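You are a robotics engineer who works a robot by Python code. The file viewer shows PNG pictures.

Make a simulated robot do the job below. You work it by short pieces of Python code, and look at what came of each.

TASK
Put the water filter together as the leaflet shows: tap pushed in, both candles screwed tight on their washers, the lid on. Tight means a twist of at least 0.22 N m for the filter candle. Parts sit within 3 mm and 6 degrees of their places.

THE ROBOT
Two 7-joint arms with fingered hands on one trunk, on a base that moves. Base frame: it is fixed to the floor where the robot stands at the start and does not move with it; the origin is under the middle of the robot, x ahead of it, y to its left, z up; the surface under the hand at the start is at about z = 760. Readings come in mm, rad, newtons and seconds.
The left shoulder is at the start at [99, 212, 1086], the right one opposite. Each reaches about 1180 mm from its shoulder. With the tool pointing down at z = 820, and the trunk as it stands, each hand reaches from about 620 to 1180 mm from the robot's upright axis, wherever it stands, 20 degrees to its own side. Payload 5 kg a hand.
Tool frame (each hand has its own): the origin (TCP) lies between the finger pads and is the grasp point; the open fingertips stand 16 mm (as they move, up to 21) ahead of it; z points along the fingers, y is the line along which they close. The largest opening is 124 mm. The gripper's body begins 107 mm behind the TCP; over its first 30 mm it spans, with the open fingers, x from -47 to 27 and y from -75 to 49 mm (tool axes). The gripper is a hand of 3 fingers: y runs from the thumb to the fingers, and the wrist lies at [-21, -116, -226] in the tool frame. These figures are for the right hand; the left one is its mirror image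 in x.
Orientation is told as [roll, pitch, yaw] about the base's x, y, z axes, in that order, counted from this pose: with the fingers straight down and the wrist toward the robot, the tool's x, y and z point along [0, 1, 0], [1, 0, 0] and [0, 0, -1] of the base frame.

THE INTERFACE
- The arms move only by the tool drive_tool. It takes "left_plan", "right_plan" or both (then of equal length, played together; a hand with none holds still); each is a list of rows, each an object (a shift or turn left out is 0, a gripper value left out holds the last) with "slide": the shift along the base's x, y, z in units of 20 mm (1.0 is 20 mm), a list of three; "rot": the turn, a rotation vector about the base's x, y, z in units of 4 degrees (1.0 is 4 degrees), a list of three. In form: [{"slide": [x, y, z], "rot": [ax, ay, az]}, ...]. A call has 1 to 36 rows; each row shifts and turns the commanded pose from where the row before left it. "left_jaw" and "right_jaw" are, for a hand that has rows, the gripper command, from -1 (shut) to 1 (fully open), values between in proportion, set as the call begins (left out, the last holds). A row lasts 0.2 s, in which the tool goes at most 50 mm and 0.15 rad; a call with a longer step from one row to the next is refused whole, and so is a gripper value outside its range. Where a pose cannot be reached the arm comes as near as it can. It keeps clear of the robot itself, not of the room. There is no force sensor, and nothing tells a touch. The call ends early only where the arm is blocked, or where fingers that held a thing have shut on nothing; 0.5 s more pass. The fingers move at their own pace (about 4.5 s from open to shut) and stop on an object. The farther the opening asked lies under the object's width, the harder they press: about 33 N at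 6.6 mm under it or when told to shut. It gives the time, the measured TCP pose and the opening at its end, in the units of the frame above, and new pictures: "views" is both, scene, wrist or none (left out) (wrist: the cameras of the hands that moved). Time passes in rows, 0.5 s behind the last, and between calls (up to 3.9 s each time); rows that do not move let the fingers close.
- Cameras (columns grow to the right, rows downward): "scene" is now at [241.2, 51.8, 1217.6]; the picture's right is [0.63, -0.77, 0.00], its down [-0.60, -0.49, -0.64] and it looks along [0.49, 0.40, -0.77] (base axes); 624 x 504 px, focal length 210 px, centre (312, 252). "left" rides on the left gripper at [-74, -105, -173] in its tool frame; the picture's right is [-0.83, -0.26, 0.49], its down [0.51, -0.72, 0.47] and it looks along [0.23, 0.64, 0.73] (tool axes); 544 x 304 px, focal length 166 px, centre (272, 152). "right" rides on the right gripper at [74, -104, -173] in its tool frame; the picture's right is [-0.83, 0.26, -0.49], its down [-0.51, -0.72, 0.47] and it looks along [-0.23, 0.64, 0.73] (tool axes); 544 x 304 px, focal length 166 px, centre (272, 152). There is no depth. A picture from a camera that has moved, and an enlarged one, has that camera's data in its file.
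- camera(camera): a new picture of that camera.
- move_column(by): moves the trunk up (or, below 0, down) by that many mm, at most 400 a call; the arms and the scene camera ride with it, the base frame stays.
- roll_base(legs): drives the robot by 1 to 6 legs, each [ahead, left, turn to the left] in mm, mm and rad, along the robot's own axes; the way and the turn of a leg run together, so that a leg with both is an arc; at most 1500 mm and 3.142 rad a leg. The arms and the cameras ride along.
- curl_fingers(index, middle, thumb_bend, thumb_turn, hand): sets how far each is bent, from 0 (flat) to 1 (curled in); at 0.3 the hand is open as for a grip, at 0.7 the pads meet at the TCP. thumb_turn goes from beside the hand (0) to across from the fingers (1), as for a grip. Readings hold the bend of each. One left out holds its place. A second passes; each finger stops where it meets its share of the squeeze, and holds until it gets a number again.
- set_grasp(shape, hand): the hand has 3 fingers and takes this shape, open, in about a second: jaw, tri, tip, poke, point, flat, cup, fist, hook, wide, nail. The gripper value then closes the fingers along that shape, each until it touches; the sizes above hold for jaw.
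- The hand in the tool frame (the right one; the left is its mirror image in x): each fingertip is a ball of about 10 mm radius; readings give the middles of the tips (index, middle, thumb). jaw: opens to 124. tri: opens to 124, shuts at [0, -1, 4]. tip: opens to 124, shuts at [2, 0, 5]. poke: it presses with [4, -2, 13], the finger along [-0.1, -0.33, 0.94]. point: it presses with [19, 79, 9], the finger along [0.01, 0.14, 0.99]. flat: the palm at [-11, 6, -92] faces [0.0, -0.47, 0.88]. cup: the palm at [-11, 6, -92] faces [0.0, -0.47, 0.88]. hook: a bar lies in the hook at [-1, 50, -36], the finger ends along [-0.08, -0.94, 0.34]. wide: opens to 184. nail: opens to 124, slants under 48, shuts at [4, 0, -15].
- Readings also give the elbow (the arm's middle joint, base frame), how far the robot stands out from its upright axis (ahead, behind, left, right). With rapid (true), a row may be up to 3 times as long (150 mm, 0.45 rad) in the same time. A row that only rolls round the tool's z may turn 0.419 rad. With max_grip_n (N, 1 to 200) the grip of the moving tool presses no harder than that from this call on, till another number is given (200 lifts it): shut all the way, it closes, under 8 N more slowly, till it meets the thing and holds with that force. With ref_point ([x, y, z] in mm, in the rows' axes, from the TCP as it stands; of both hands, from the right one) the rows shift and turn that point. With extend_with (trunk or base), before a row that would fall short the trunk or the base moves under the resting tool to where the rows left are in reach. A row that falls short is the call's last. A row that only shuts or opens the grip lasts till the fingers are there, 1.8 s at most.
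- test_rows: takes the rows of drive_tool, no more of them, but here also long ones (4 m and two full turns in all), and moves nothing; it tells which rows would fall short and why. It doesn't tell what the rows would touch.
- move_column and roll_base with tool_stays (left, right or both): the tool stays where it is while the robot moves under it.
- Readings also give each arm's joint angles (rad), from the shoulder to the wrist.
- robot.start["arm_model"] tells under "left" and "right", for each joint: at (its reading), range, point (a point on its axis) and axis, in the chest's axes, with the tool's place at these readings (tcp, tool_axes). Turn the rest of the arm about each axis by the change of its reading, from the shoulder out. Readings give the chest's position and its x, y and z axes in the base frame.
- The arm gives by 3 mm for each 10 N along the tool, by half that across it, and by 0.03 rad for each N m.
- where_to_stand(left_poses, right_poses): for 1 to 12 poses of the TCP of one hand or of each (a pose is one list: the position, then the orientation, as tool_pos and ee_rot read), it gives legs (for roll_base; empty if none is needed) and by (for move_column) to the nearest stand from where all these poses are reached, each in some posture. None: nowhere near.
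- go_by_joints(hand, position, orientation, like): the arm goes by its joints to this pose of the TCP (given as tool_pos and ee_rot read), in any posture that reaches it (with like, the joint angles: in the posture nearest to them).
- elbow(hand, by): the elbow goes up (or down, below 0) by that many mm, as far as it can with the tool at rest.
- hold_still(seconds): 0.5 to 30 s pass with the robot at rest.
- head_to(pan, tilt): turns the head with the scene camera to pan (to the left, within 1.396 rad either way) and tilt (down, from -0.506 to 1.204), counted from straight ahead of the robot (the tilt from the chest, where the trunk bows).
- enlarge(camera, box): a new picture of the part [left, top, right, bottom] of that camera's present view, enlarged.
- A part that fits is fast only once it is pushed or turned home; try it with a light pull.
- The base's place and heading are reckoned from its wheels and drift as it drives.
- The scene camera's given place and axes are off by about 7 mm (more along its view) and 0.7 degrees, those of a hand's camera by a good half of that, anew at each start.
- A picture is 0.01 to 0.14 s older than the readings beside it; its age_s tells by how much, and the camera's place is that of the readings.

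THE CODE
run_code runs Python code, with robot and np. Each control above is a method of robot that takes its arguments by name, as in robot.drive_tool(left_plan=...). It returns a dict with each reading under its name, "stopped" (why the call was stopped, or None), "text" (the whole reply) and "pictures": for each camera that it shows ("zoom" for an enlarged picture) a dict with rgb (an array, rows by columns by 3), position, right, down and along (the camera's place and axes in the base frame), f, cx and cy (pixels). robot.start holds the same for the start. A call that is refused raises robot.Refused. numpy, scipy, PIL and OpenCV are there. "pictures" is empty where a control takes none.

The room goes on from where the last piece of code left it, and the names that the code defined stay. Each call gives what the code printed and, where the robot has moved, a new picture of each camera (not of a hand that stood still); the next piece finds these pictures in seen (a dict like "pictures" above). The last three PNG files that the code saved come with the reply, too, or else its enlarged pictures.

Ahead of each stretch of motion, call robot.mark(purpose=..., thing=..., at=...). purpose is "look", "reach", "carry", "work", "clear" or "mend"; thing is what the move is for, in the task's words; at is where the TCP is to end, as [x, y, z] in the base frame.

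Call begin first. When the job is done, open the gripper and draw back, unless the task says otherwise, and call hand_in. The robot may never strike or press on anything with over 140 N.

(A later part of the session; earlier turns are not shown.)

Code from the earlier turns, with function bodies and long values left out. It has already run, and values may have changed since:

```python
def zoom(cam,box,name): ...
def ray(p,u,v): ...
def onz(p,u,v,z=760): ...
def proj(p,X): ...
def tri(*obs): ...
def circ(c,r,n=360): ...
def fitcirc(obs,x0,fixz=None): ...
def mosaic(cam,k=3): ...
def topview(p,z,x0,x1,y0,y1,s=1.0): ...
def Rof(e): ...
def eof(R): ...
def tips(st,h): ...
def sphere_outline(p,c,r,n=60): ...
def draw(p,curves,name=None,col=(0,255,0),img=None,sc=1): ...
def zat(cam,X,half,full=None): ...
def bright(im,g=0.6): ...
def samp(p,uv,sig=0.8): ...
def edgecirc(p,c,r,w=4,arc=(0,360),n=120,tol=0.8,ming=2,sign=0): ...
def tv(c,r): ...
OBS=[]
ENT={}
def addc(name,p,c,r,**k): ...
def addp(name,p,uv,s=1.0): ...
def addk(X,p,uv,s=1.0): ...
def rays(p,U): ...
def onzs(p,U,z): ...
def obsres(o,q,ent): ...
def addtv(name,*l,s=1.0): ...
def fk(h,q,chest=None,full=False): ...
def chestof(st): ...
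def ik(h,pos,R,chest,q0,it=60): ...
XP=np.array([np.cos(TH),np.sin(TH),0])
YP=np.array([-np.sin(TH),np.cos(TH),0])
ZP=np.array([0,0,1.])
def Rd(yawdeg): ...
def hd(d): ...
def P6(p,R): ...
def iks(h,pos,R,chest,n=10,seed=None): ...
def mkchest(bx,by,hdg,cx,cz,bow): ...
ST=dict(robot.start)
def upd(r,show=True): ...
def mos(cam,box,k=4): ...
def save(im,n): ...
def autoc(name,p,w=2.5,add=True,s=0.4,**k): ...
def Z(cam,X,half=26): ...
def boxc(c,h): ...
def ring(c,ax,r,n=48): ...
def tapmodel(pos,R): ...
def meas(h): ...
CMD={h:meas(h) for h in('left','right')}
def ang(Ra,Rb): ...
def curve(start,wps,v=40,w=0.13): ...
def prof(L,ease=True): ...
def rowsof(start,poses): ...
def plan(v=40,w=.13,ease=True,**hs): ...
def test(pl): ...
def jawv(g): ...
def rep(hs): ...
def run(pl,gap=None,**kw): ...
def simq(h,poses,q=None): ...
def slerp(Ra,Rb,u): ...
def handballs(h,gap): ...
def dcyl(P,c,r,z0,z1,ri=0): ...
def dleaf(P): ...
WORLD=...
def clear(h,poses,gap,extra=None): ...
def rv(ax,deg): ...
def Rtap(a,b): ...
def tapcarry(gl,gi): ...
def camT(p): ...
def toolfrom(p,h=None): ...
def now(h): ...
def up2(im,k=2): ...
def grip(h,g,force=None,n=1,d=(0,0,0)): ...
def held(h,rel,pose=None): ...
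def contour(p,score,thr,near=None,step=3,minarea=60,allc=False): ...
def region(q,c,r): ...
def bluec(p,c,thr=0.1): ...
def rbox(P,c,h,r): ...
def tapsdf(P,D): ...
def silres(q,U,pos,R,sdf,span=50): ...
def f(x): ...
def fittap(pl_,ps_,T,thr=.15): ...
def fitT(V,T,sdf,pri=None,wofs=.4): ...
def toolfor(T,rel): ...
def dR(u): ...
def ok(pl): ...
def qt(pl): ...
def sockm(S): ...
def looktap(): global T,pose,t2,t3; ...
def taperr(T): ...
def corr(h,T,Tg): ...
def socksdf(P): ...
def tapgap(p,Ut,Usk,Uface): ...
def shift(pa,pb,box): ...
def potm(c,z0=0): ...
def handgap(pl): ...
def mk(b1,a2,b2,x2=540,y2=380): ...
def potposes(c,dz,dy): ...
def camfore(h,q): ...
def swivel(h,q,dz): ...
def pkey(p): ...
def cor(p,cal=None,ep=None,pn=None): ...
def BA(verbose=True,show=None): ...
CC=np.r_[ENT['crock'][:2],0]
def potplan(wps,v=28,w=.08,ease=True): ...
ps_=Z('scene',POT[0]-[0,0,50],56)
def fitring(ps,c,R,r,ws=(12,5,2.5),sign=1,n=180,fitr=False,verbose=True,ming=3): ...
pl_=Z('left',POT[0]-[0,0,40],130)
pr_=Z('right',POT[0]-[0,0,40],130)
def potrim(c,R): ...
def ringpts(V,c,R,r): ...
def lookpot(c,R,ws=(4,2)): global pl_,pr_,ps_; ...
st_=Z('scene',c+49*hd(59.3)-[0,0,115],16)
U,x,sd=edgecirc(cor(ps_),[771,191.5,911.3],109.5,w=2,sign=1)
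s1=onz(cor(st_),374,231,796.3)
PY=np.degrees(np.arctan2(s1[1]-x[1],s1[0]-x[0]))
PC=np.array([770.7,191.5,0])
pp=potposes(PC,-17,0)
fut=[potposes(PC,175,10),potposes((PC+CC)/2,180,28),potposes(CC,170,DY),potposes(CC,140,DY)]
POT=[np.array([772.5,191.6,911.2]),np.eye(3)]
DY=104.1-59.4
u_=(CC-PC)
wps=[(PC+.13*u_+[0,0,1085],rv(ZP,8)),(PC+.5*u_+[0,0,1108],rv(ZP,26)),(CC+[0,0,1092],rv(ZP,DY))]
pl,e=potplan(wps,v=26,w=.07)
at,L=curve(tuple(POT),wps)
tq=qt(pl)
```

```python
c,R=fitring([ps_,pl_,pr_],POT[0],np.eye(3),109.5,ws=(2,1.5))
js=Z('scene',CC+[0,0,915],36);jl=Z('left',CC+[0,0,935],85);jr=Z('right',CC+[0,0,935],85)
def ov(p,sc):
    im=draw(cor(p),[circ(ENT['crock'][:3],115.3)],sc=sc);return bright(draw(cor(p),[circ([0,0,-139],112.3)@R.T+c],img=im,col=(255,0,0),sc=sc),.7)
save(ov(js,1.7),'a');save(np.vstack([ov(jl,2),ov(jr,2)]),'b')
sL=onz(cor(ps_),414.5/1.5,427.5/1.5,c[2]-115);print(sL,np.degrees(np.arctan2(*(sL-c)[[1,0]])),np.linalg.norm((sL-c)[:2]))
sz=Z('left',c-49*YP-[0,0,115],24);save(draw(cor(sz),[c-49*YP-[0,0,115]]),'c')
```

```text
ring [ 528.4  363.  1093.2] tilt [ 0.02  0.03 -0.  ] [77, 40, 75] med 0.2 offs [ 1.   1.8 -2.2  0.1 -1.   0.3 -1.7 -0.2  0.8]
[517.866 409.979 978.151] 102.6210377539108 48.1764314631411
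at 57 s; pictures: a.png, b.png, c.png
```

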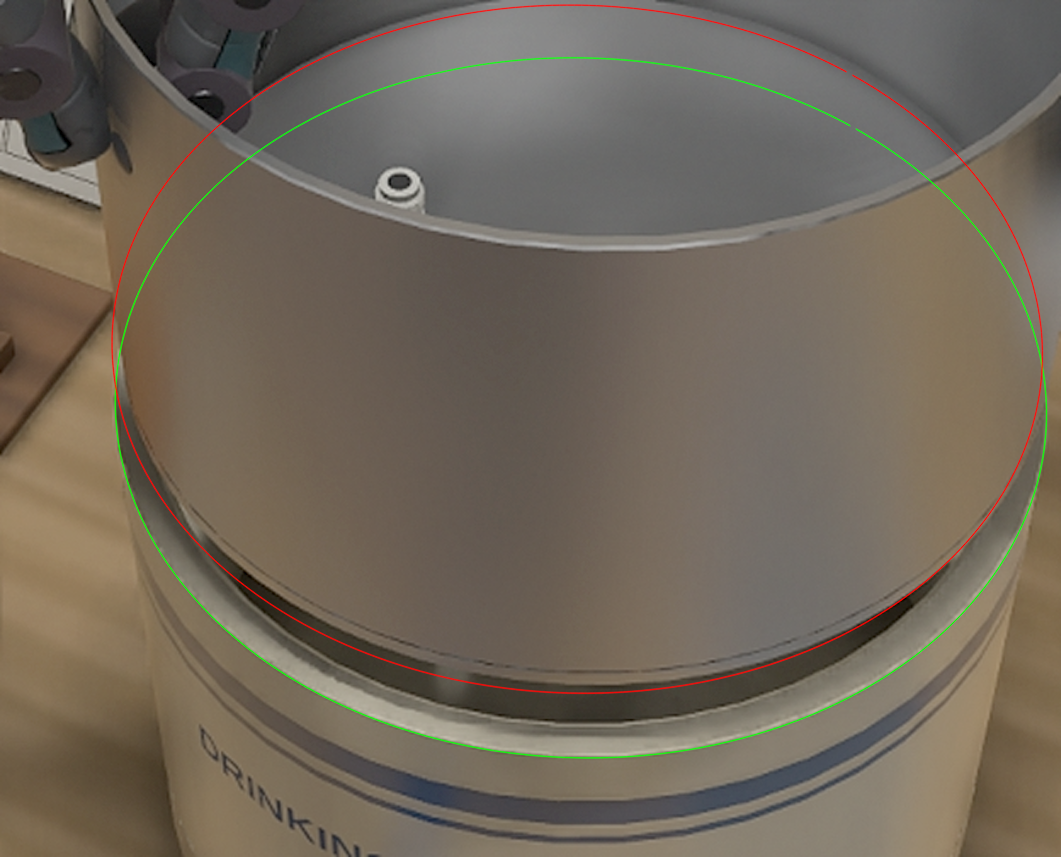

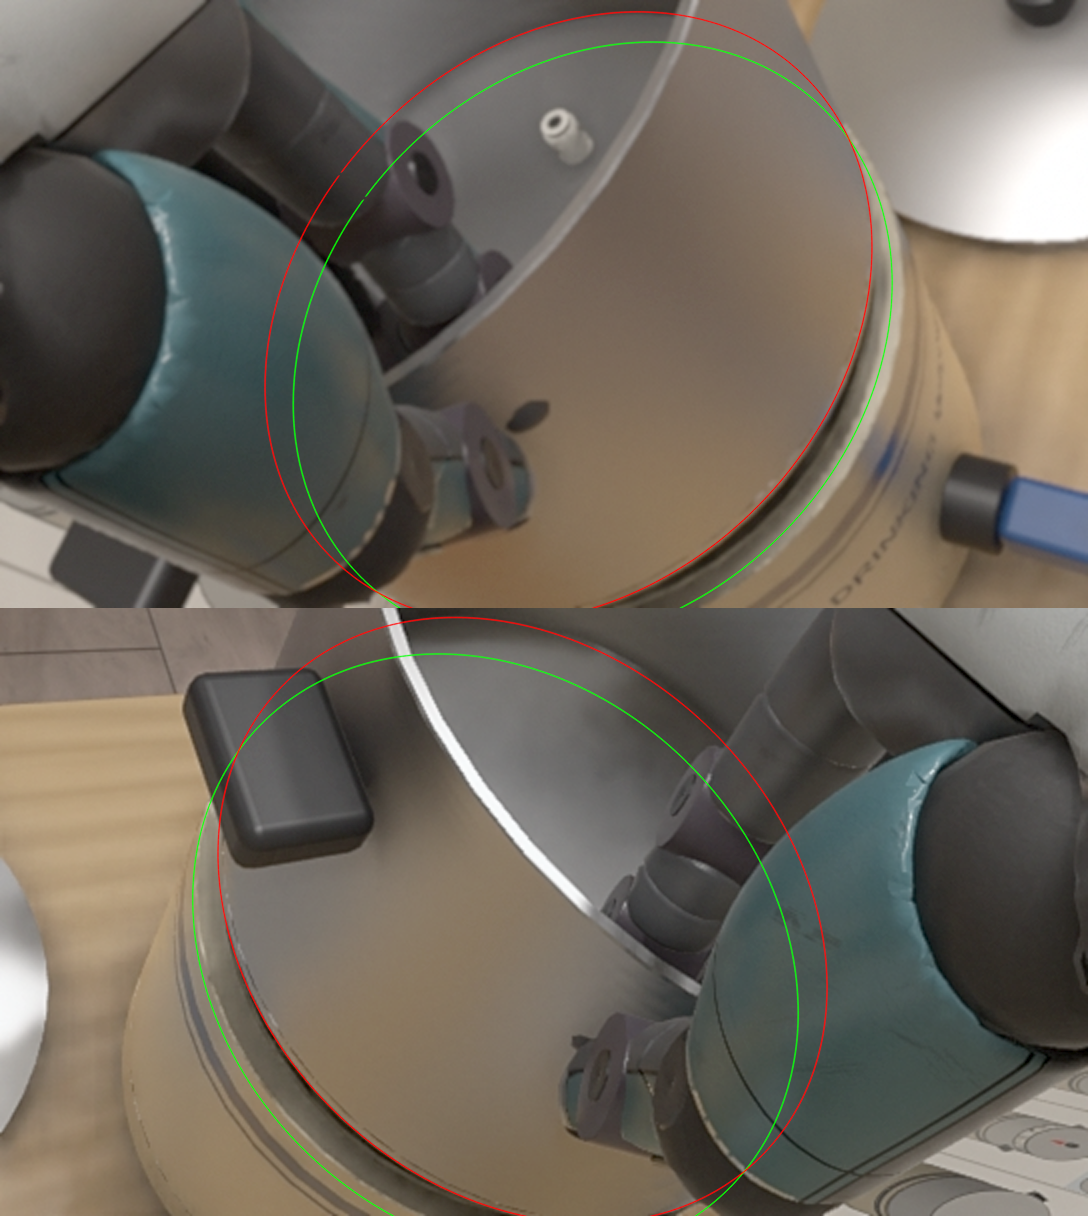

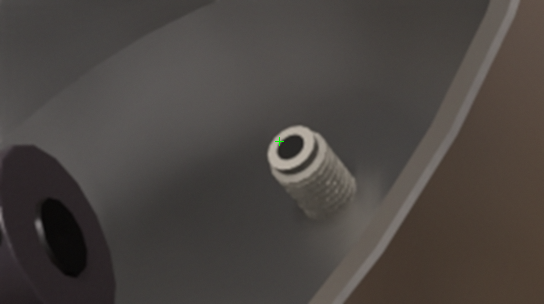

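```python
pl,e=potplan([(POT[0]+[0,0,-24],rv(ZP,DY+.3))],v=5);r=run(pl);POT[:]=e
c,R=lookpot(POT[0]+[0,0,1.5],np.eye(3),ws=(3,2));print(POT[0])
js=Z('scene',CC+[0,0,915],36);save(bright(up2(js['rgb'],1.6),.7),'b')
```

```text
["left joints allow a turn about the tool's z of: [3.316, -0.873]", "right joints allow a turn about the tool's z of: [4.189, -0.698]"]
t 58.6 chest [9.0, -0.2, 1357.1]
left [ 432.1  418.2 1038.3] err [-1.7 -0.5  1.5] roterr [-0.25 -0.32 -0.24] gap 0.0 tips [[-11.1, 9.3, 4.1], [13.3, 8.9, 4.6], [-0.5, -6.9, 3.0]] 
   q [1.401, 1.801, -1.463, 2.321, 1.44, -0.649, 0.002] elbow [-38.6, 686.8, 1387.6]
right [ 623.1  306.4 1038.8] err [-2.1  1.4  3.5] roterr [-0.22  0.2  -0.1 ] gap 0.2 tips [[7.4, 5.3, 5.1], [-16.7, 6.3, 4.6], [-1.1, -10.1, 2.9]] 
   q [1.644, -0.155, -1.499, 0.915, 2.032, -1.539, -1.555] elbow [486.6, -104.0, 1280.2]
ring [ 530.2  363.7 1068.8] tilt [ 0.07  0.05 -0.  ] [120, 71, 78] med 0.16 offs [-0.8  0.   0.2  0.4  1.1 -0.3  0.3 -1.1  0.1]
left [-34.635 -35.177 -33.686] [103.913 103.695 119.136]
right [-34.906 -34.541 -32.749] [104.208 103.905 119.213]
[ 530.715  363.204 1068.   ]
at 59 s; pictures: scene, right, left, a.png, b.png
```

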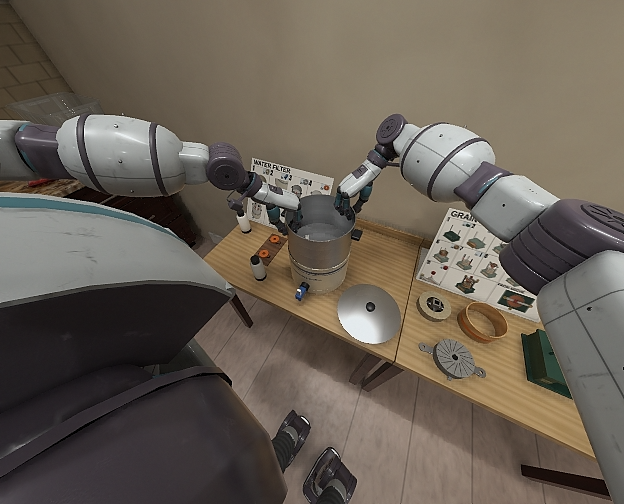

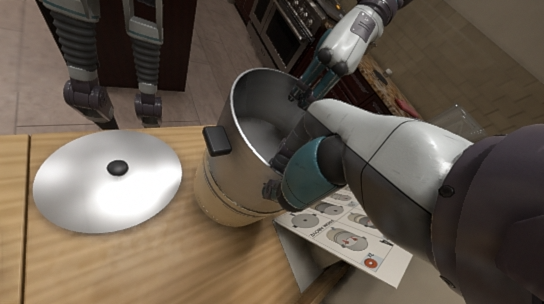

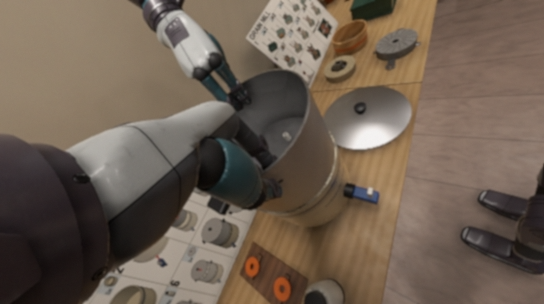

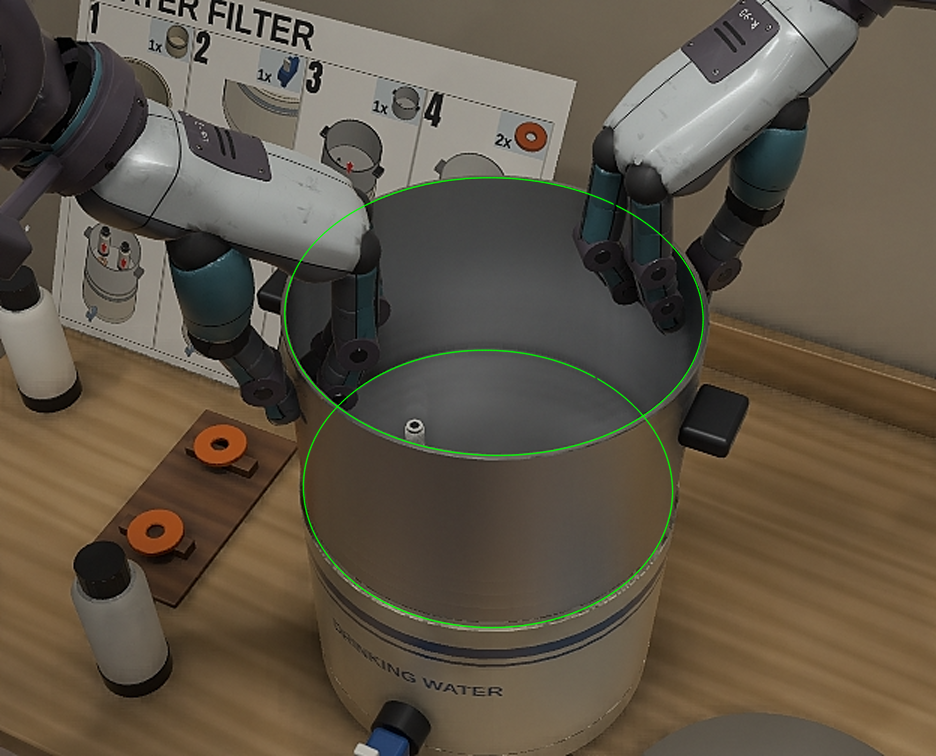

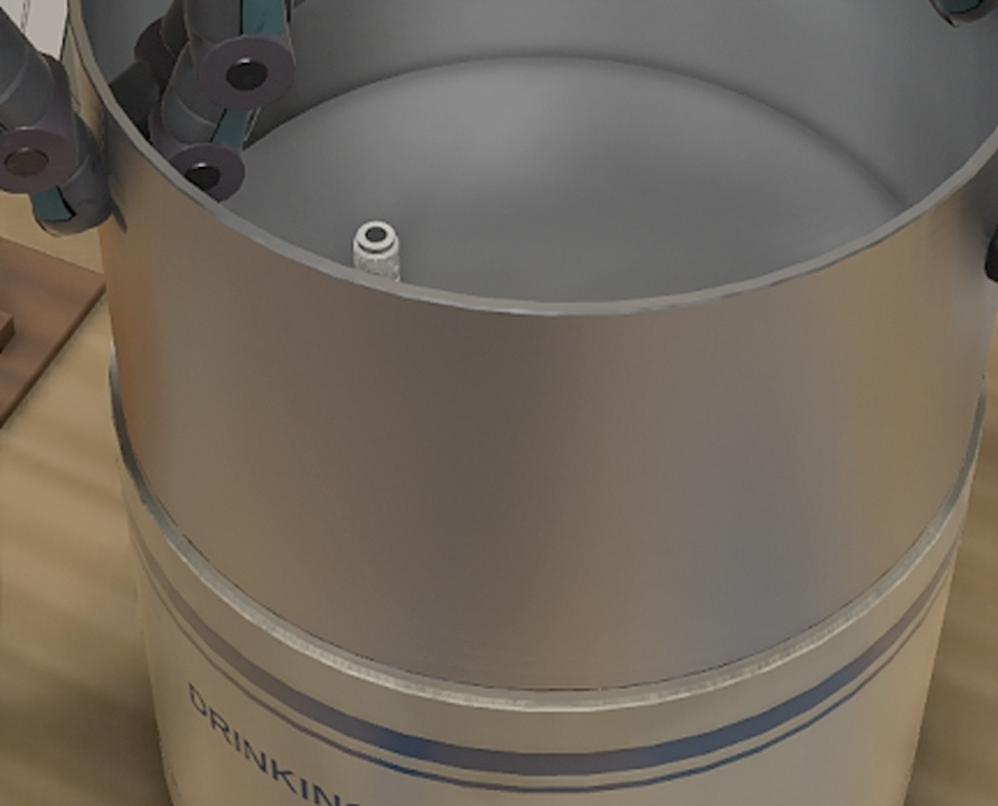

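```python
def hdist(P,sg):
    L_=np.stack([(P-CC)@XP,sg*((P-CC)@YP),P[:,2]],1);return rbox(L_,[0,124,1038],[19,13,7],2)
WORLD['pot']=lambda P:np.minimum.reduce([dcyl(P,CC,112.5,930,1069,109.2),dcyl(P,CC,112,925,935),hdist(P,1),hdist(P,-1)])
_hb=handballs
def handballs(h,gap):
    P,r_=_hb(h,gap);E=np.array([[-30,15,-115],[-30,-20,-130],[-30,-50,-150]],float)
    if h=='left': E[:,0]*=-1
    return np.vstack([P,E]),np.r_[r_,17,17,17]
W1=ENT['w1'][:3].copy();W2=ENT['w2'][:3].copy()
g1_=W1+[0,0,2]-1.3*XP
pL,RL=CMD['left'];pR,RRr=CMD['right']
wl=[(pL+[0,0,62],RL),(np.array([405,510,1095]),Rd(-15)),(g1_+[-8,0,190],Rd(10)),(g1_+[0,0,45],Rd(14))]
wr=[(pR+[0,0,70],RRr),(np.array([690,215,1215]),Rd(90)),(np.array([735,140,1270]),Rd(35))]
pl=plan(left=wl,right=wr);clear('left',pl['left'],60);clear('right',pl['right'],50);print(handgap(pl),len(pl['left']));clear('left',[(g1_,Rd(14))],58);print(qt(pl))
print(qt({'left':pl['left']+[(g1_,Rd(14))]}))
S1=CC+49.5*YP+[0,0,954];S2=CC-49.5*YP+[0,0,954]
for y in(-40,-15,14,30,45,60): print(y,end=' ');clear('left',[(S1-[0,0,4],Rd(y))],56);clear('left',[(S2-[0,0,4],Rd(y))],56)
```

```text
left clearance {'cA': (28, 'row', 18, 'ball', 4), 'pot': (14, 'row', 3, 'ball', 1), 'table': (53, 'row', 18, 'ball', 0)}
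right clearance {'pot': (21, 'row', 0, 'ball', 1)}
74.71837350061143 19
left clearance {'cA': (22, 'row', 0, 'ball', 6), 'table': (8, 'row', 0, 'ball', 0)}
every row is in reach
every row is in reach
-40 left clearance {'crock': (6, 'row', 0, 'ball', 0), 'pot': (-9, 'row', 0, 'ball', 14)}
left clearance {'crock': (6, 'row', 0, 'ball', 0), 'pot': (-6, 'row', 0, 'ball', 9)}
-15 left clearance {'crock': (6, 'row', 0, 'ball', 0), 'pot': (-5, 'row', 0, 'ball', 14)}
left clearance {'crock': (6, 'row', 0, 'ball', 0), 'pot': (0, 'row', 0, 'ball', 0)}
14 left clearance {'crock': (6, 'row', 0, 'ball', 0), 'pot': (0, 'row', 0, 'ball', 0)}
left clearance {'crock': (6, 'row', 0, 'ball', 0), 'pot': (0, 'row', 0, 'ball', 0)}
30 left clearance {'crock': (6, 'row', 0, 'ball', 0), 'pot': (0, 'row', 0, 'ball', 0)}
left clearance {'crock': (6, 'row', 0, 'ball', 0), 'pot': (0, 'row', 0, 'ball', 0)}
45 left clearance {'crock': (6, 'row', 0, 'ball', 0), 'pot': (-5, 'row', 0, 'ball', 10)}
left clearance {'crock': (6, 'row', 0, 'ball', 0), 'pot': (0, 'row', 0, 'ball', 0)}
60 left clearance {'crock': (6, 'row', 0, 'ball', 0), 'pot': (-9, 'row', 0, 'ball', 10)}
left clearance {'crock': (6, 'row', 0, 'ball', 0), 'pot': (-5, 'row', 0, 'ball', 6)}
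at 59 s; pictures: scene
```

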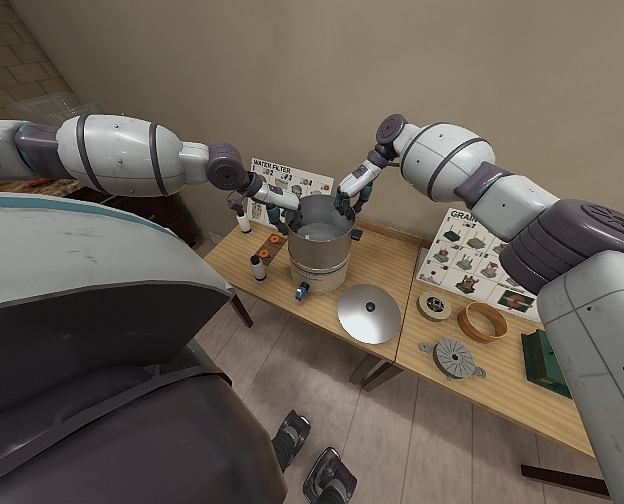

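```python
robot.mark(purpose='clear',thing='upper pot',at=[735,140,1270])
r=run({h:[(CMD[h][0]-[0,0,1],CMD[h][1])]*3 for h in CMD},gap={'left':26,'right':26})
pl=plan(left=wl,right=wr)
robot.mark(purpose='reach',thing='washer',at=[float(v) for v in g1_])
r=run(pl,gap={'left':60,'right':56});print(camfore('left',ST['left_joint angles']),camfore('right',ST['right_joint angles']))
MR4=mos('right',[0,60,260,304],4);ML4=mos('left',[200,0,544,304],4);MS4=mos('scene',[215,170,410,350],5)
save(MR4,'a');save(ML4,'b');save(MS4,'c')
```

```text
["left joints allow a turn about the tool's z of: [3.316, -0.873]", "right joints allow a turn about the tool's z of: [4.189, -0.698]"]
t 60.3 chest [8.7, -0.5, 1357.1]
left [ 431.3  418.1 1038. ] err [-2.5 -0.6  2.2] roterr [-0.15 -0.25  0.22] gap 27.1 tips [[-11.7, 23.7, 4.7], [12.8, 22.2, 5.8], [-0.6, -22.8, 3.0]] 
   q [1.4, 1.799, -1.463, 2.323, 1.426, -0.651, 0.023] elbow [-38.6, 686.8, 1387.6]
right [ 624.3  305.8 1037.6] err [-0.9  0.8  3.3] roterr [-0.18  0.04 -0.22] gap 25.6 tips [[8.0, 23.4, 5.4], [-15.5, 23.0, 5.3], [0.5, -23.3, 4.1]] 
   q [1.641, -0.154, -1.499, 0.915, 2.028, -1.538, -1.555] elbow [486.8, -102.2, 1278.8]
["left joints allow a turn about the tool's z of: [0.175, -2.094]", "right joints allow a turn about the tool's z of: [2.618, -2.269]"]
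t 64.5 chest [9.1, -0.3, 1356.6]
left [431.8 600.7 830.5] err [-2.   1.1  2.1] roterr [-0.08 -0.14  0.04] gap 59.2 tips [[-12.2, 39.1, 5.5], [13.4, 40.4, 4.3], [-0.7, -41.0, 2.3]] 
   q [1.496, 1.703, -2.016, 1.99, 0.382, -0.487, 1.344] elbow [-6.4, 689.3, 1348.8]
right [ 735.3  142.1 1272.1] err [0.3 2.1 2.1] roterr [ 0.32  0.44 -0.05] gap 54.9 tips [[7.4, 37.4, 4.5], [-15.9, 35.8, 4.8], [0.1, -39.4, 3.7]] 
   q [2.224, 0.34, -1.826, 1.59, 1.562, -0.939, 0.723] elbow [456.2, -338.8, 1531.6]
(-85, 70, array([  -6.,  690., 1347.])) (-66, 88, array([ 455., -339., 1532.]))
at 64 s; pictures: scene, right, left, a.png, b.png, c.png
```

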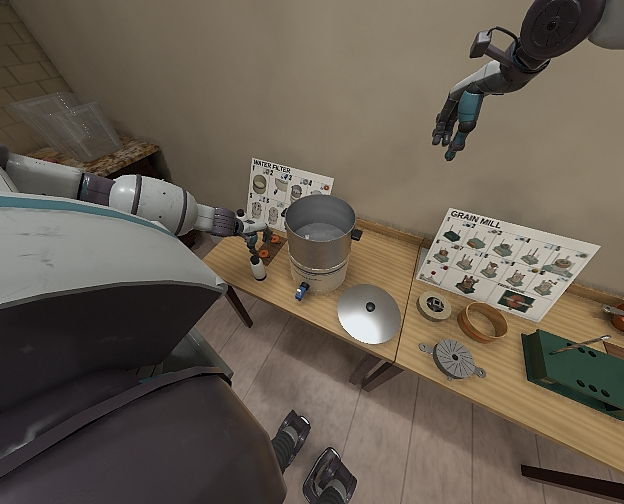

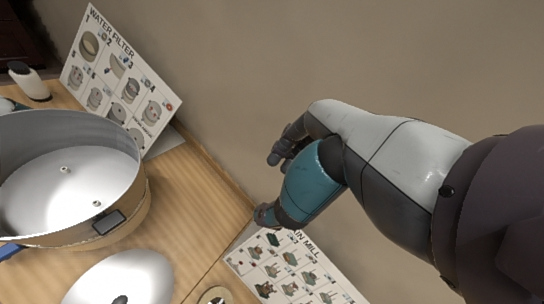

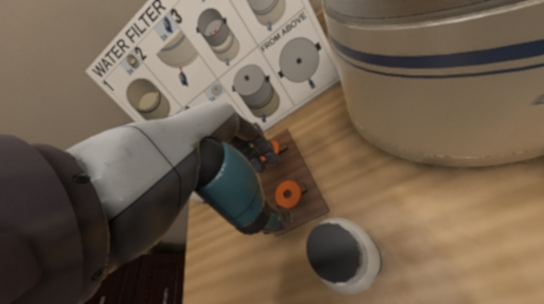

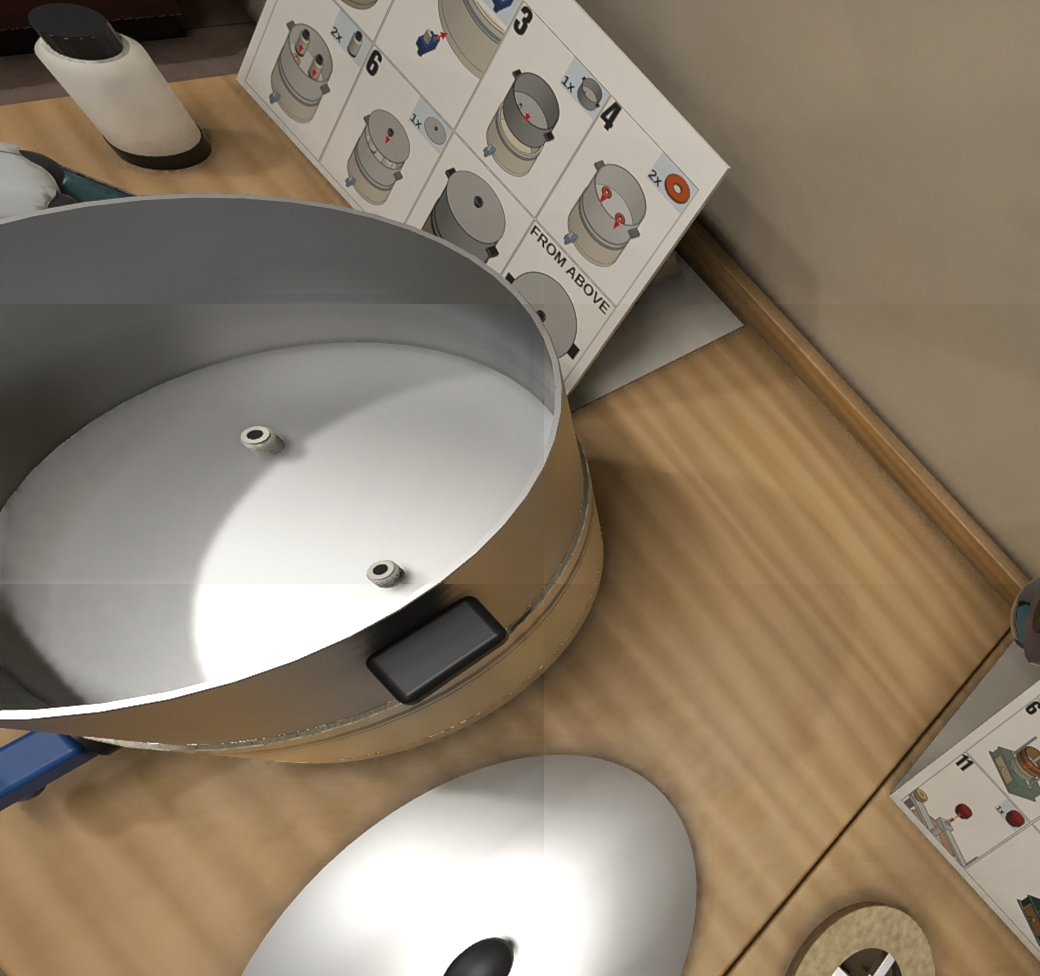

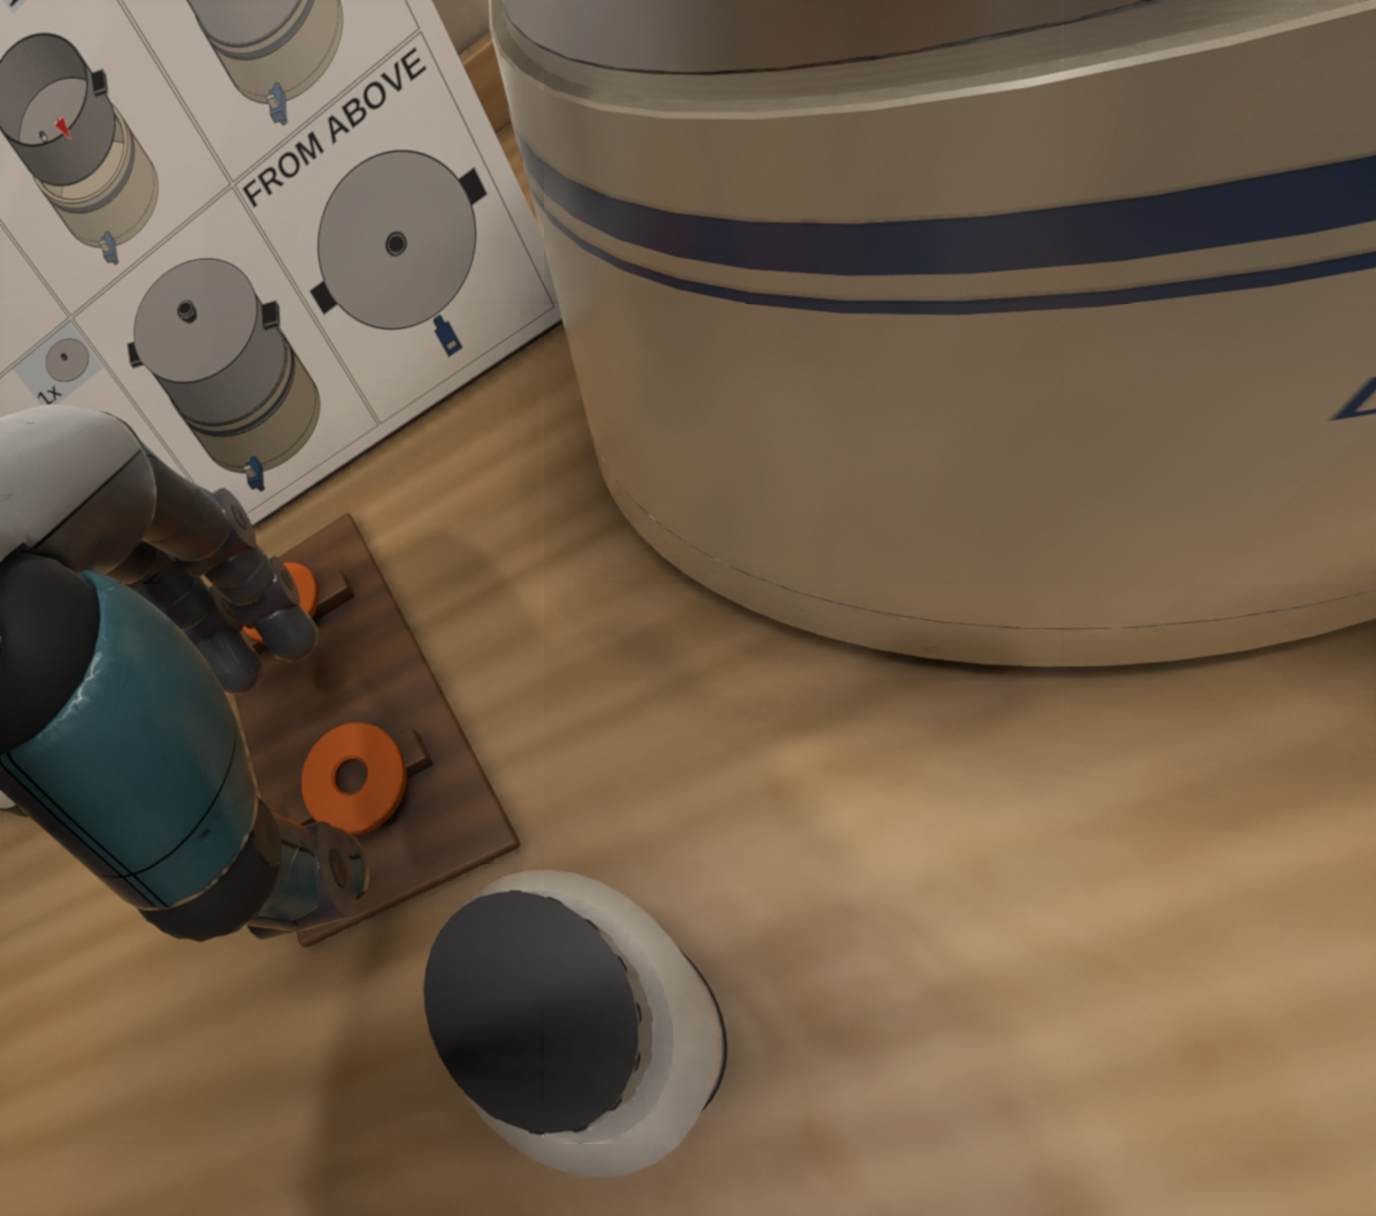

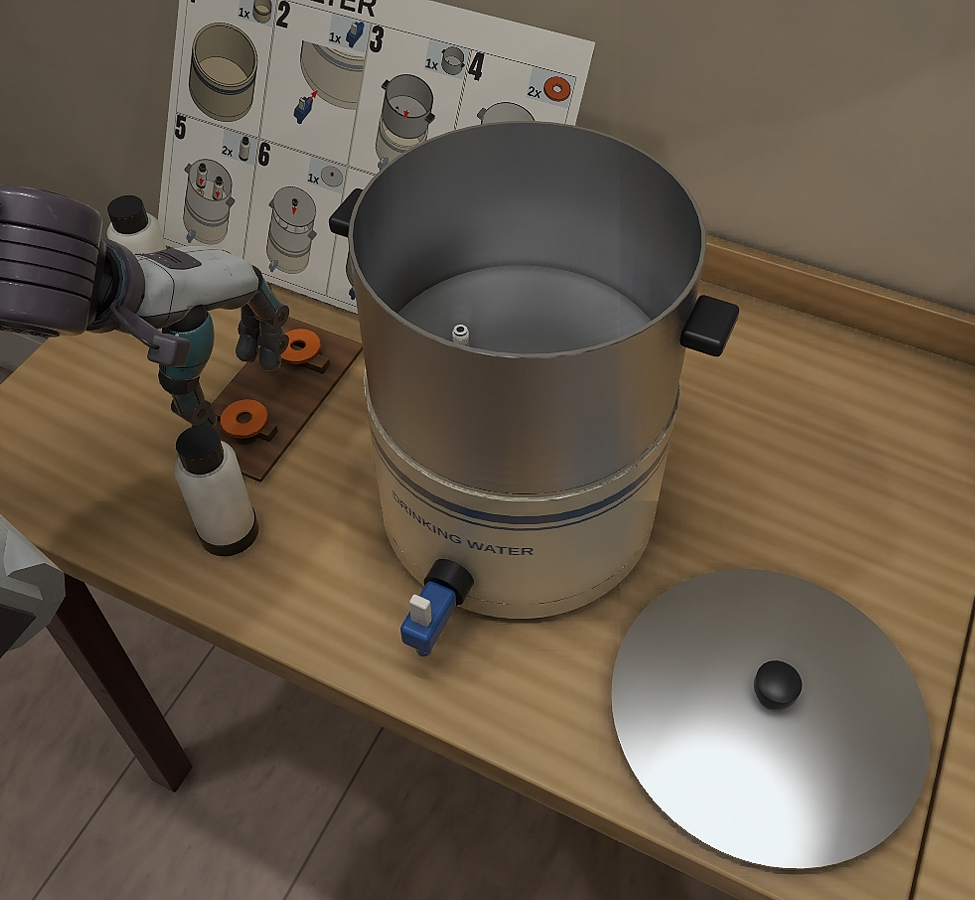

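```python
ENT['pot1']=np.array([530.3,363.5,1068.8,109.4]);ENT['kA']=np.r_[ENT['cA'],15.]
for p in(MS4,MR4): autoc('pot1',p,w=2.5,sign=1,tol=.5);autoc('lid',p,w=3)
autoc('w1',ML4,w=3,tol=.4);autoc('w1',MS4,w=2,tol=.4);autoc('kA',ML4,w=3,tol=.3)
addp('s1',MS4,(460,329),.4);addp('s1',MR4,(255,434.5),.4);addp('standc',MR4,(743,325),.7);addp('millBL',MR4,(890,797),.7);addp('cA',MS4,(197,440),.7);addp('cB',MS4,(125,207),.7);addp('cB',MR4,(66,20),.8)
addp('leafTR',MS4,(595,42),.7);addp('leafTR',MR4,(730,167),.7);addp('boardBR2',MS4,(363,346),.7);addp('boardBR2',ML4,(349,514),.7);addp('boardFR',ML4,(519,843),.7)
k=edgecirc(cor(ML4),ENT['cA'],15,w=3,tol=.3)[1];addp('cA',ML4,proj(cor(ML4),np.r_[k[:2],ENT['cA'][2]]),.4);OBS[:]=[o for o in OBS if o['name']!='kA']
BA(show=['crock','lid','pot1','cA','cB','w1','w2','s1','boardFR','boardBR2'])
q=cor(MR4);S1=ENT['s1'].copy();S2=onz(q,380,569.5,S1[2])+(S1-onz(q,255,434.5,S1[2]));print(S1,S2,(S1+S2)/2,np.linalg.norm(S1-S2),np.degrees(np.arctan2(*(S1-S2)[[1,0]])))
wz=Z('left',ENT['w1'][:3],26);e=ENT['w1'];save(draw(cor(wz),[circ(e[:3],e[3]),circ(e[:3],7),circ(e[:3]-[0,0,4],e[3])],sc=2),'a')
```

```text
pot1 scene 91 [530.8 363.2 109.4] 0.19
lid scene 120 [503.  104.7 114.7] 0.24
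pot1 right 64 [530.4 363.2 109.5] 0.12
lid right 62 [502.4 105.3 114.6] 0.21
w1 left 107 [434.5 599.3  20.8] 0.12
w1 scene 83 [435.2 600.2  20.8] 0.19
kA left 101 [352.4 531.2  15.8] 0.09
scene [ -2.1 -12.9  -5.9  -3.5   3.1  -1.6] [0.8 1.3 1.3 1.  0.7 0.9]
left [-1.1 -5.   9.   0.2  1.6 -1.9] [1.5 1.4 1.7 0.7 0.7 0.9]
right [ 3.2 -0.4 -2.1  1.5  2.3 -1.4] [1.3 1.4 1.5 0.7 0.6 0.8]
left [ 349.  505. 1004.] [-0.1 -0.2  0.3 -0.1 -0.1  0.1]
left [ 359.  437. 1240.] [ 0.  -0.6  0.5 -0.7 -0.2  0.1]
left [ 690.  396. 1123.] [-0.1 -0.2  1.1  0.9  0.5 -0.3]
right [ 496.  102. 1460.] [ 0.4 -0.1 -0.2 -0.3 -0.1  0.5]
right [ 496.  104. 1201.] [ 0.3  0.5 -0.4  0.9 -0.2 -0.5]
right [ 608.  140. 1448.] [-0.1  0.4 -0.8 -0.1 -0.1  0.1]
right [ 729.  -28. 1124.] [ 0.1 -0.8  0.9 -0.4  0.6 -0.2]
scene [ 129.   52. 1507.] [-0.1  0.1 -0.   0.   0.   0.3]
scene [ 129.   52. 1506.] [-0.   0.1  0.1  0.1  0.1  0.3]
scene [ 241.   52. 1218.] [ 0.2 -0.3 -0.2 -0.1 -0.1 -0.5]
crock [530.6 363.1 930.6 115.3] [0.5 0.5 0.8 0.2]
lid [502.7 104.5 772.2 114.7] [0.5 0.5 0.9 0.2]
boardFR [403.8 547.9 764. ] [0.9 1.1 2. ]
cA [352.7 531.2 884. ] [0.7 0.9 1.2]
cB [488.5 794.6 883.8] [1.1 1.8 1.4]
w1 [434.6 599.4 781.9  20.8] [0.8 0.9 1.1 0.1]
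w2 [526.8 627.  781.6  20.9] [0.9 1.1 1.2 0.1]
pot1 [ 530.5  362.8 1068.5  109.4] [0.6 0.6 0.9 0.2]
s1 [518.  411.3 953. ] [0.7 0.8 1.2]
boardBR2 [575.  590.7 765.6] [1.9 1.5 2.4]
[518.039 411.306 952.992] [543.017 314.917 952.992] [530.528 363.111 952.992] 99.5730907016974 104.5281617335348
at 64 s; pictures: a.png
```

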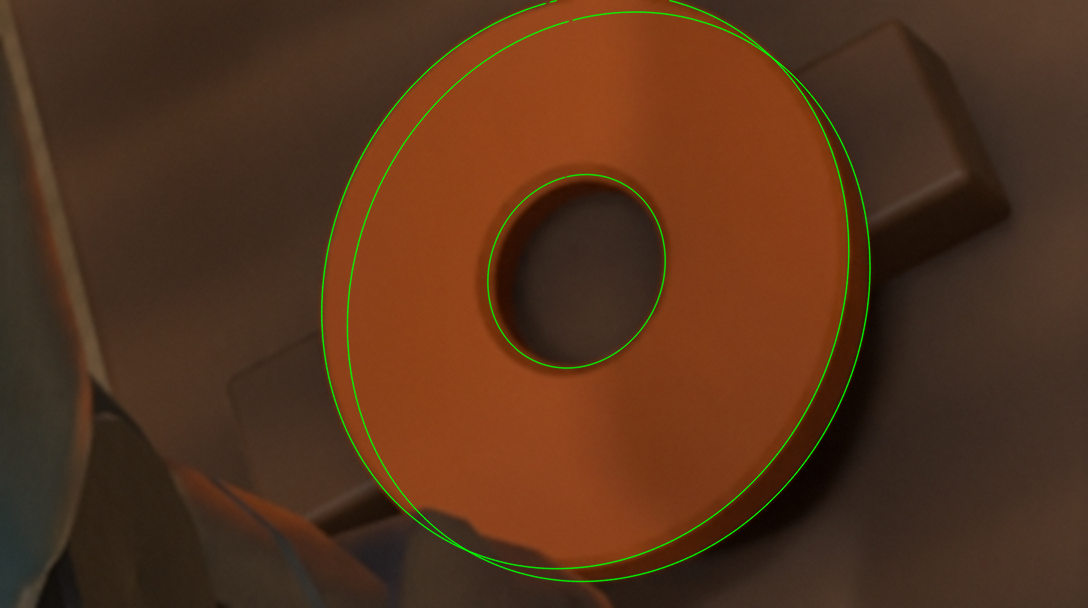

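```python
now('left');CMD['left']=(CMD['left'][0]+[-1.3,.4,1.6],CMD['left'][1])
W1=ENT['w1'][:3].copy();W2=ENT['w2'][:3].copy();g1_=W1+[0,0,1.5]-1.3*XP
r=run(plan(v=16,left=[(g1_,Rd(14))]),gap={'left':54});pose=now('left')
def lookw(c):
    global wl_,ws_
    wl_=Z('left',c,60);ws_=Z('scene',c,22);tp=pose[0]+np.array(ST['left_fingertips'])@pose[1].T
    save(bright(draw(cor(wl_),[sphere_outline(cor(wl_),c_,9) for c_ in tp]+[circ(c,20.8)],sc=2)),'a');save(bright(draw(cor(ws_),[sphere_outline(cor(ws_),c_,9) for c_ in tp]+[circ(c,20.8)],sc=1.5)),'b');print('tips rel',(tp-c).round(1))
lookw(W1)
```

```text
left settled [432.1 601.2 830.3] err [-1.7  1.5  1.8] [-0.33 -0.08  0.06]
["left joints allow a turn about the tool's z of: [0.349, -2.094]"]
t 65.8 chest [9.1, -0.5, 1356.6]
left [434.5 598.1 782.7] err [ 1.2 -1.  -0.7] roterr [-0.08 -0.14  0.04] gap 54.3 tips [[-11.7, 35.9, 4.8], [13.0, 35.8, 5.3], [-0.8, -37.0, 2.7]] 
   q [1.475, 1.618, -2.093, 1.92, 0.183, -0.461, 1.569] elbow [27.0, 692.8, 1331.4]
left settled [433.3 597.6 784.7] err [-0.  -1.5  1.3] [-0.2   0.   -0.02]
tips rel [[ 36.4  -4.5  -2. ]
 [ 30.3  19.4  -2.6]
 [-37.  -11.5   0.1]]
at 66 s; pictures: scene, left, a.png, b.png
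```

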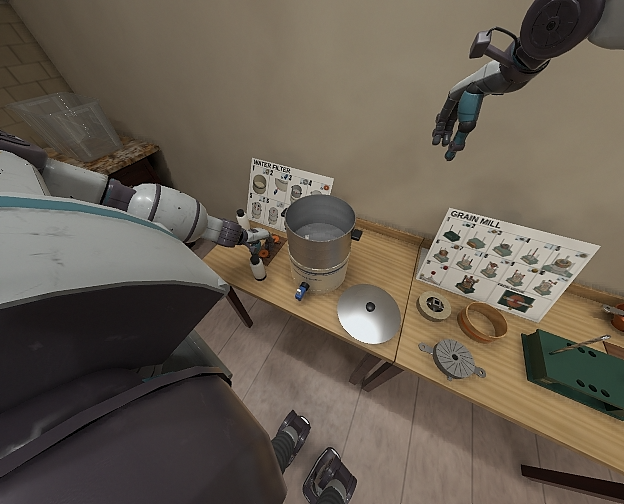

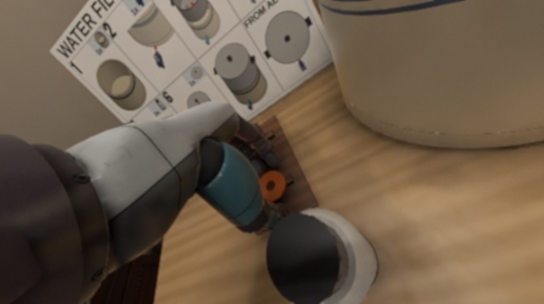

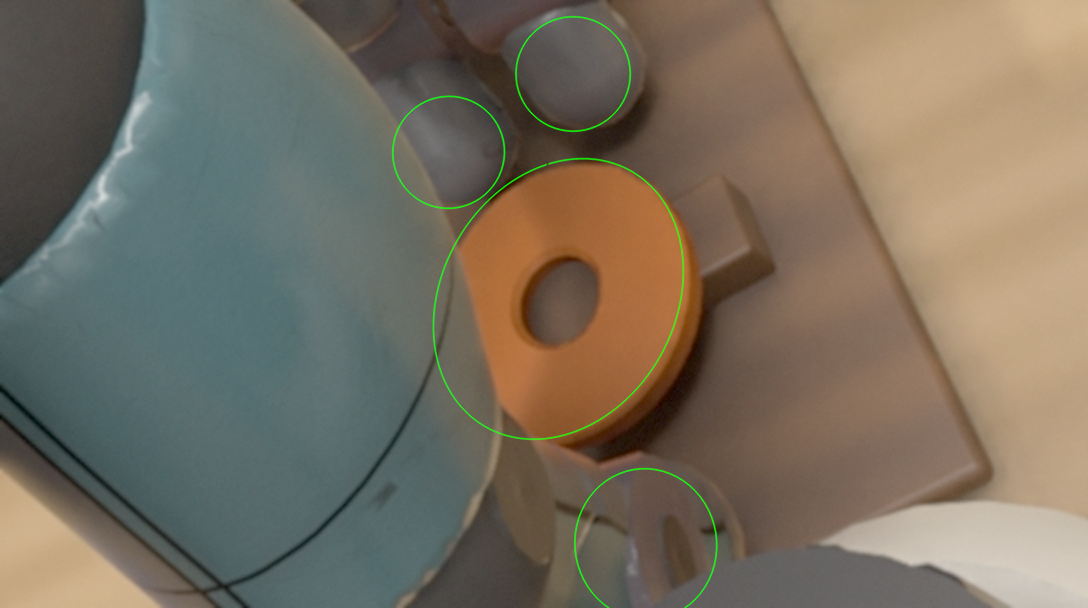

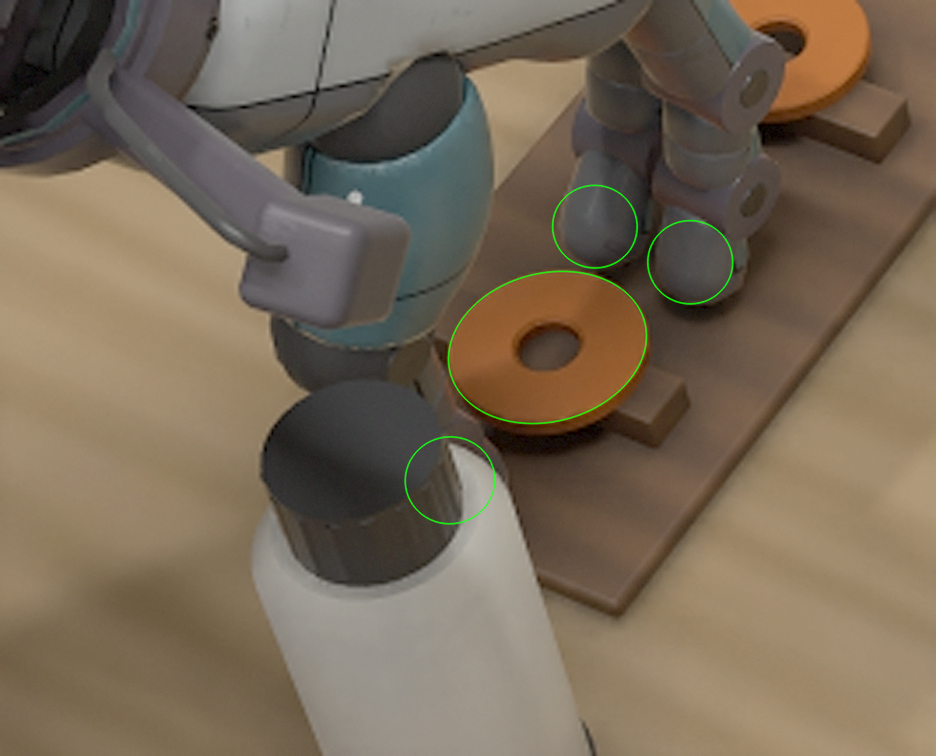

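```python
r=grip('left',0,7,n=4,d=(0,.3,-1.0));pose=now('left');lookw(W1)
```

```text
["left joints allow a turn about the tool's z of: [0.349, -2.094]"]
t 67.3 chest [9.1, -0.5, 1356.6]
left [435.1 599.  781.6] err [ 1.8 -0.4 -0.8] roterr [-0.08 -0.14  0.04] gap 34.3 tips [[-12.5, 24.8, 4.1], [11.8, 26.3, 5.3], [-1.2, -30.0, 3.2]] 
   q [1.475, 1.616, -2.094, 1.918, 0.18, -0.461, 1.574] elbow [31.9, 689.9, 1331.5]
left settled [433.1 596.4 781.4] err [-0.2 -3.  -1. ] [-0.27 -0.02  0.  ]
tips rel [[ 25.6  -9.2  -4.6]
 [ 21.2  14.8  -5.9]
 [-30.3 -11.4  -3.7]]
at 67 s; pictures: scene, left, a.png, b.png
```

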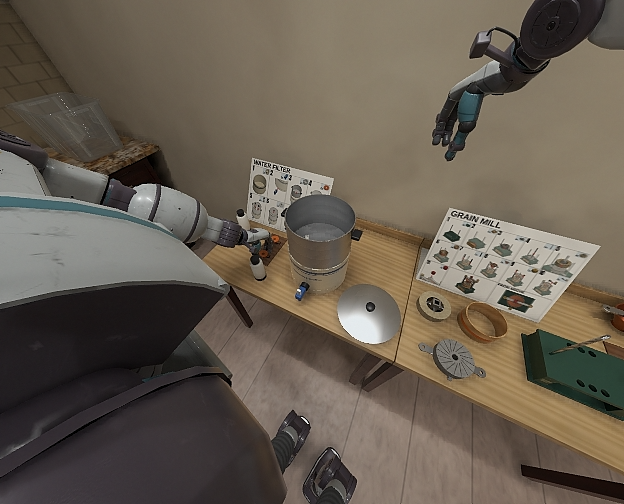

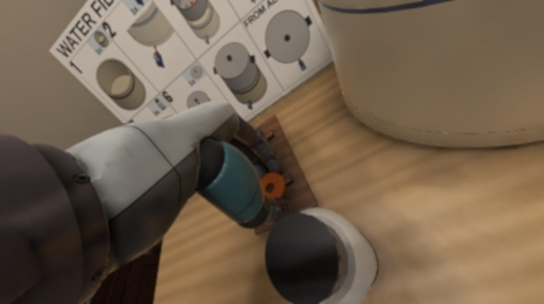

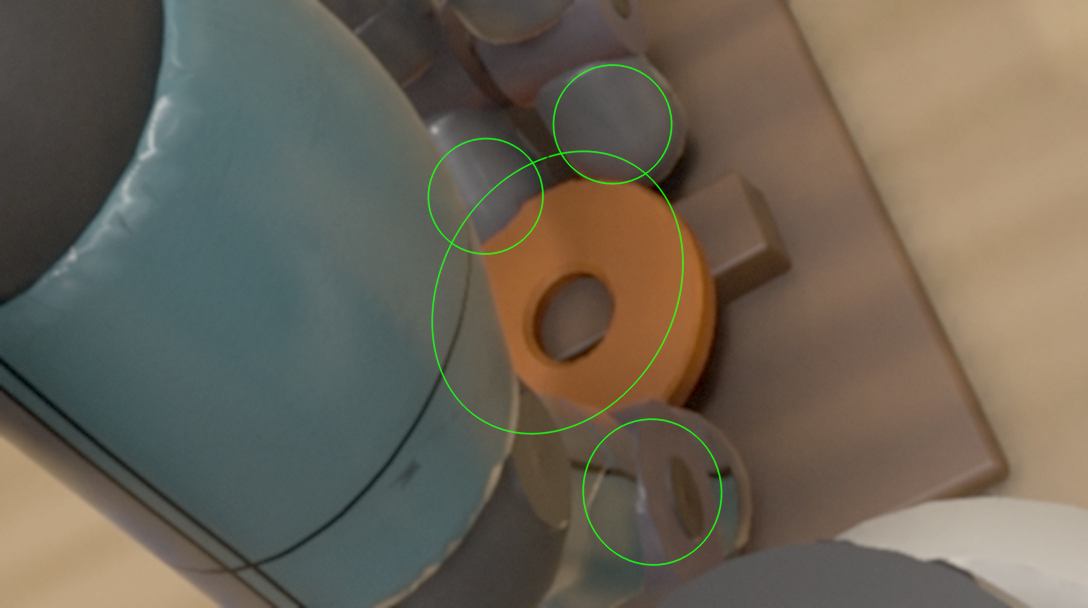

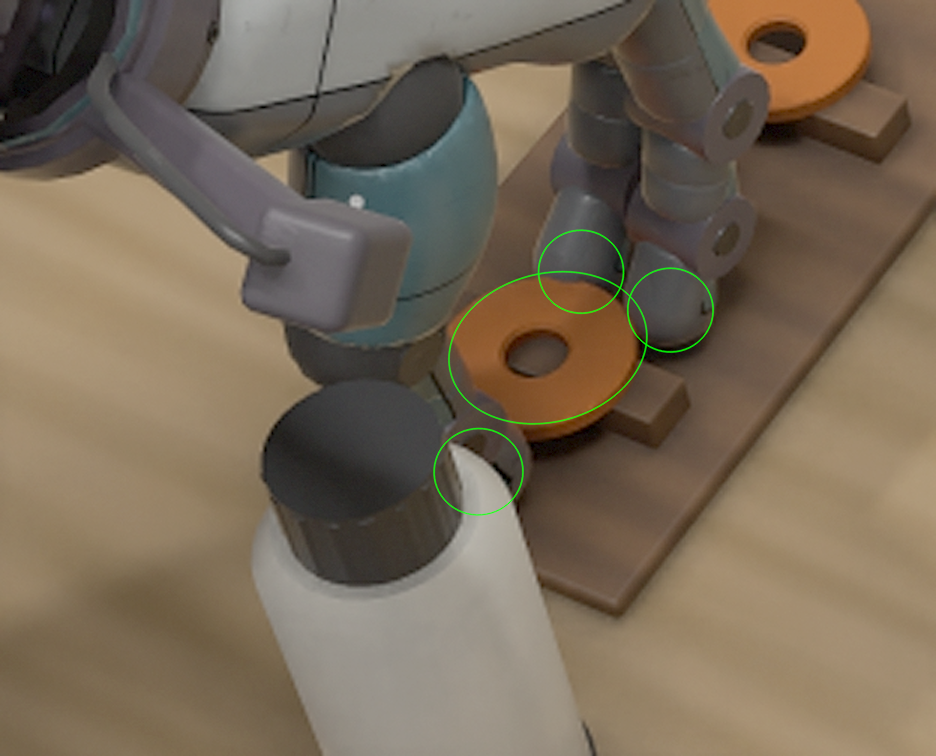

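```python
robot.mark(purpose='carry',thing='washer',at=[float(v) for v in S2-[0,0,3]])
p,R=CMD['left'];r=run(plan(v=10,left=[(p+[0,0,35],R)]));pose=now('left')
def orange(p):
    a=p['rgb'].astype(np.float32);q=dict(p);s=(a[...,0]-a[...,1])/(a[...,0]+a[...,1]+5)*400
    for k in list(q):
        if k.startswith('_g'): del q[k]
    q['rgb']=np.repeat(s[...,None],3,-1);return q
def washsdf(P):
    r_=np.hypot(P[...,0],P[...,1]);a=np.maximum(r_-21,6.6-r_)+.7;b=abs(P[...,2]+2)-2+.7
    return np.hypot(np.maximum(a,0),np.maximum(b,0))+np.minimum(np.maximum(a,b),0)-.7
def washm(c,R): return [circ([0,0,0],20.6)@R.T+c,circ([0,0,0],7.3)@R.T+c,circ([0,0,-4],20.6)@R.T+c]
lookw(pose[0]+pose[1]@[0,-1,1])
save(bright(up2(wl_['rgb'])),'c')
```

```text
["left joints allow a turn about the tool's z of: [0.175, -2.094]"]
t 68.8 chest [9.1, -0.6, 1356.6]
left [432.6 598.4 815.7] err [-0.7 -1.  -1.7] roterr [-0.08 -0.14  0.04] gap 32.9 tips [[-12.1, 22.3, 5.3], [13.5, 26.5, 5.1], [-1.0, -29.2, 3.3]] 
   q [1.47, 1.677, -2.021, 1.972, 0.318, -0.48, 1.417] elbow [6.8, 689.4, 1344.2]
left settled [432.8 598.6 816.4] err [-0.6 -0.7 -1. ] [-0.16 -0.13 -0.07]
tips rel [[ 25.5  -6.1  -4.2]
 [ 23.5  19.7  -4.1]
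 [-27.1  -7.8  -2.3]]
at 69 s; pictures: scene, left, a.png, b.png, c.png
```

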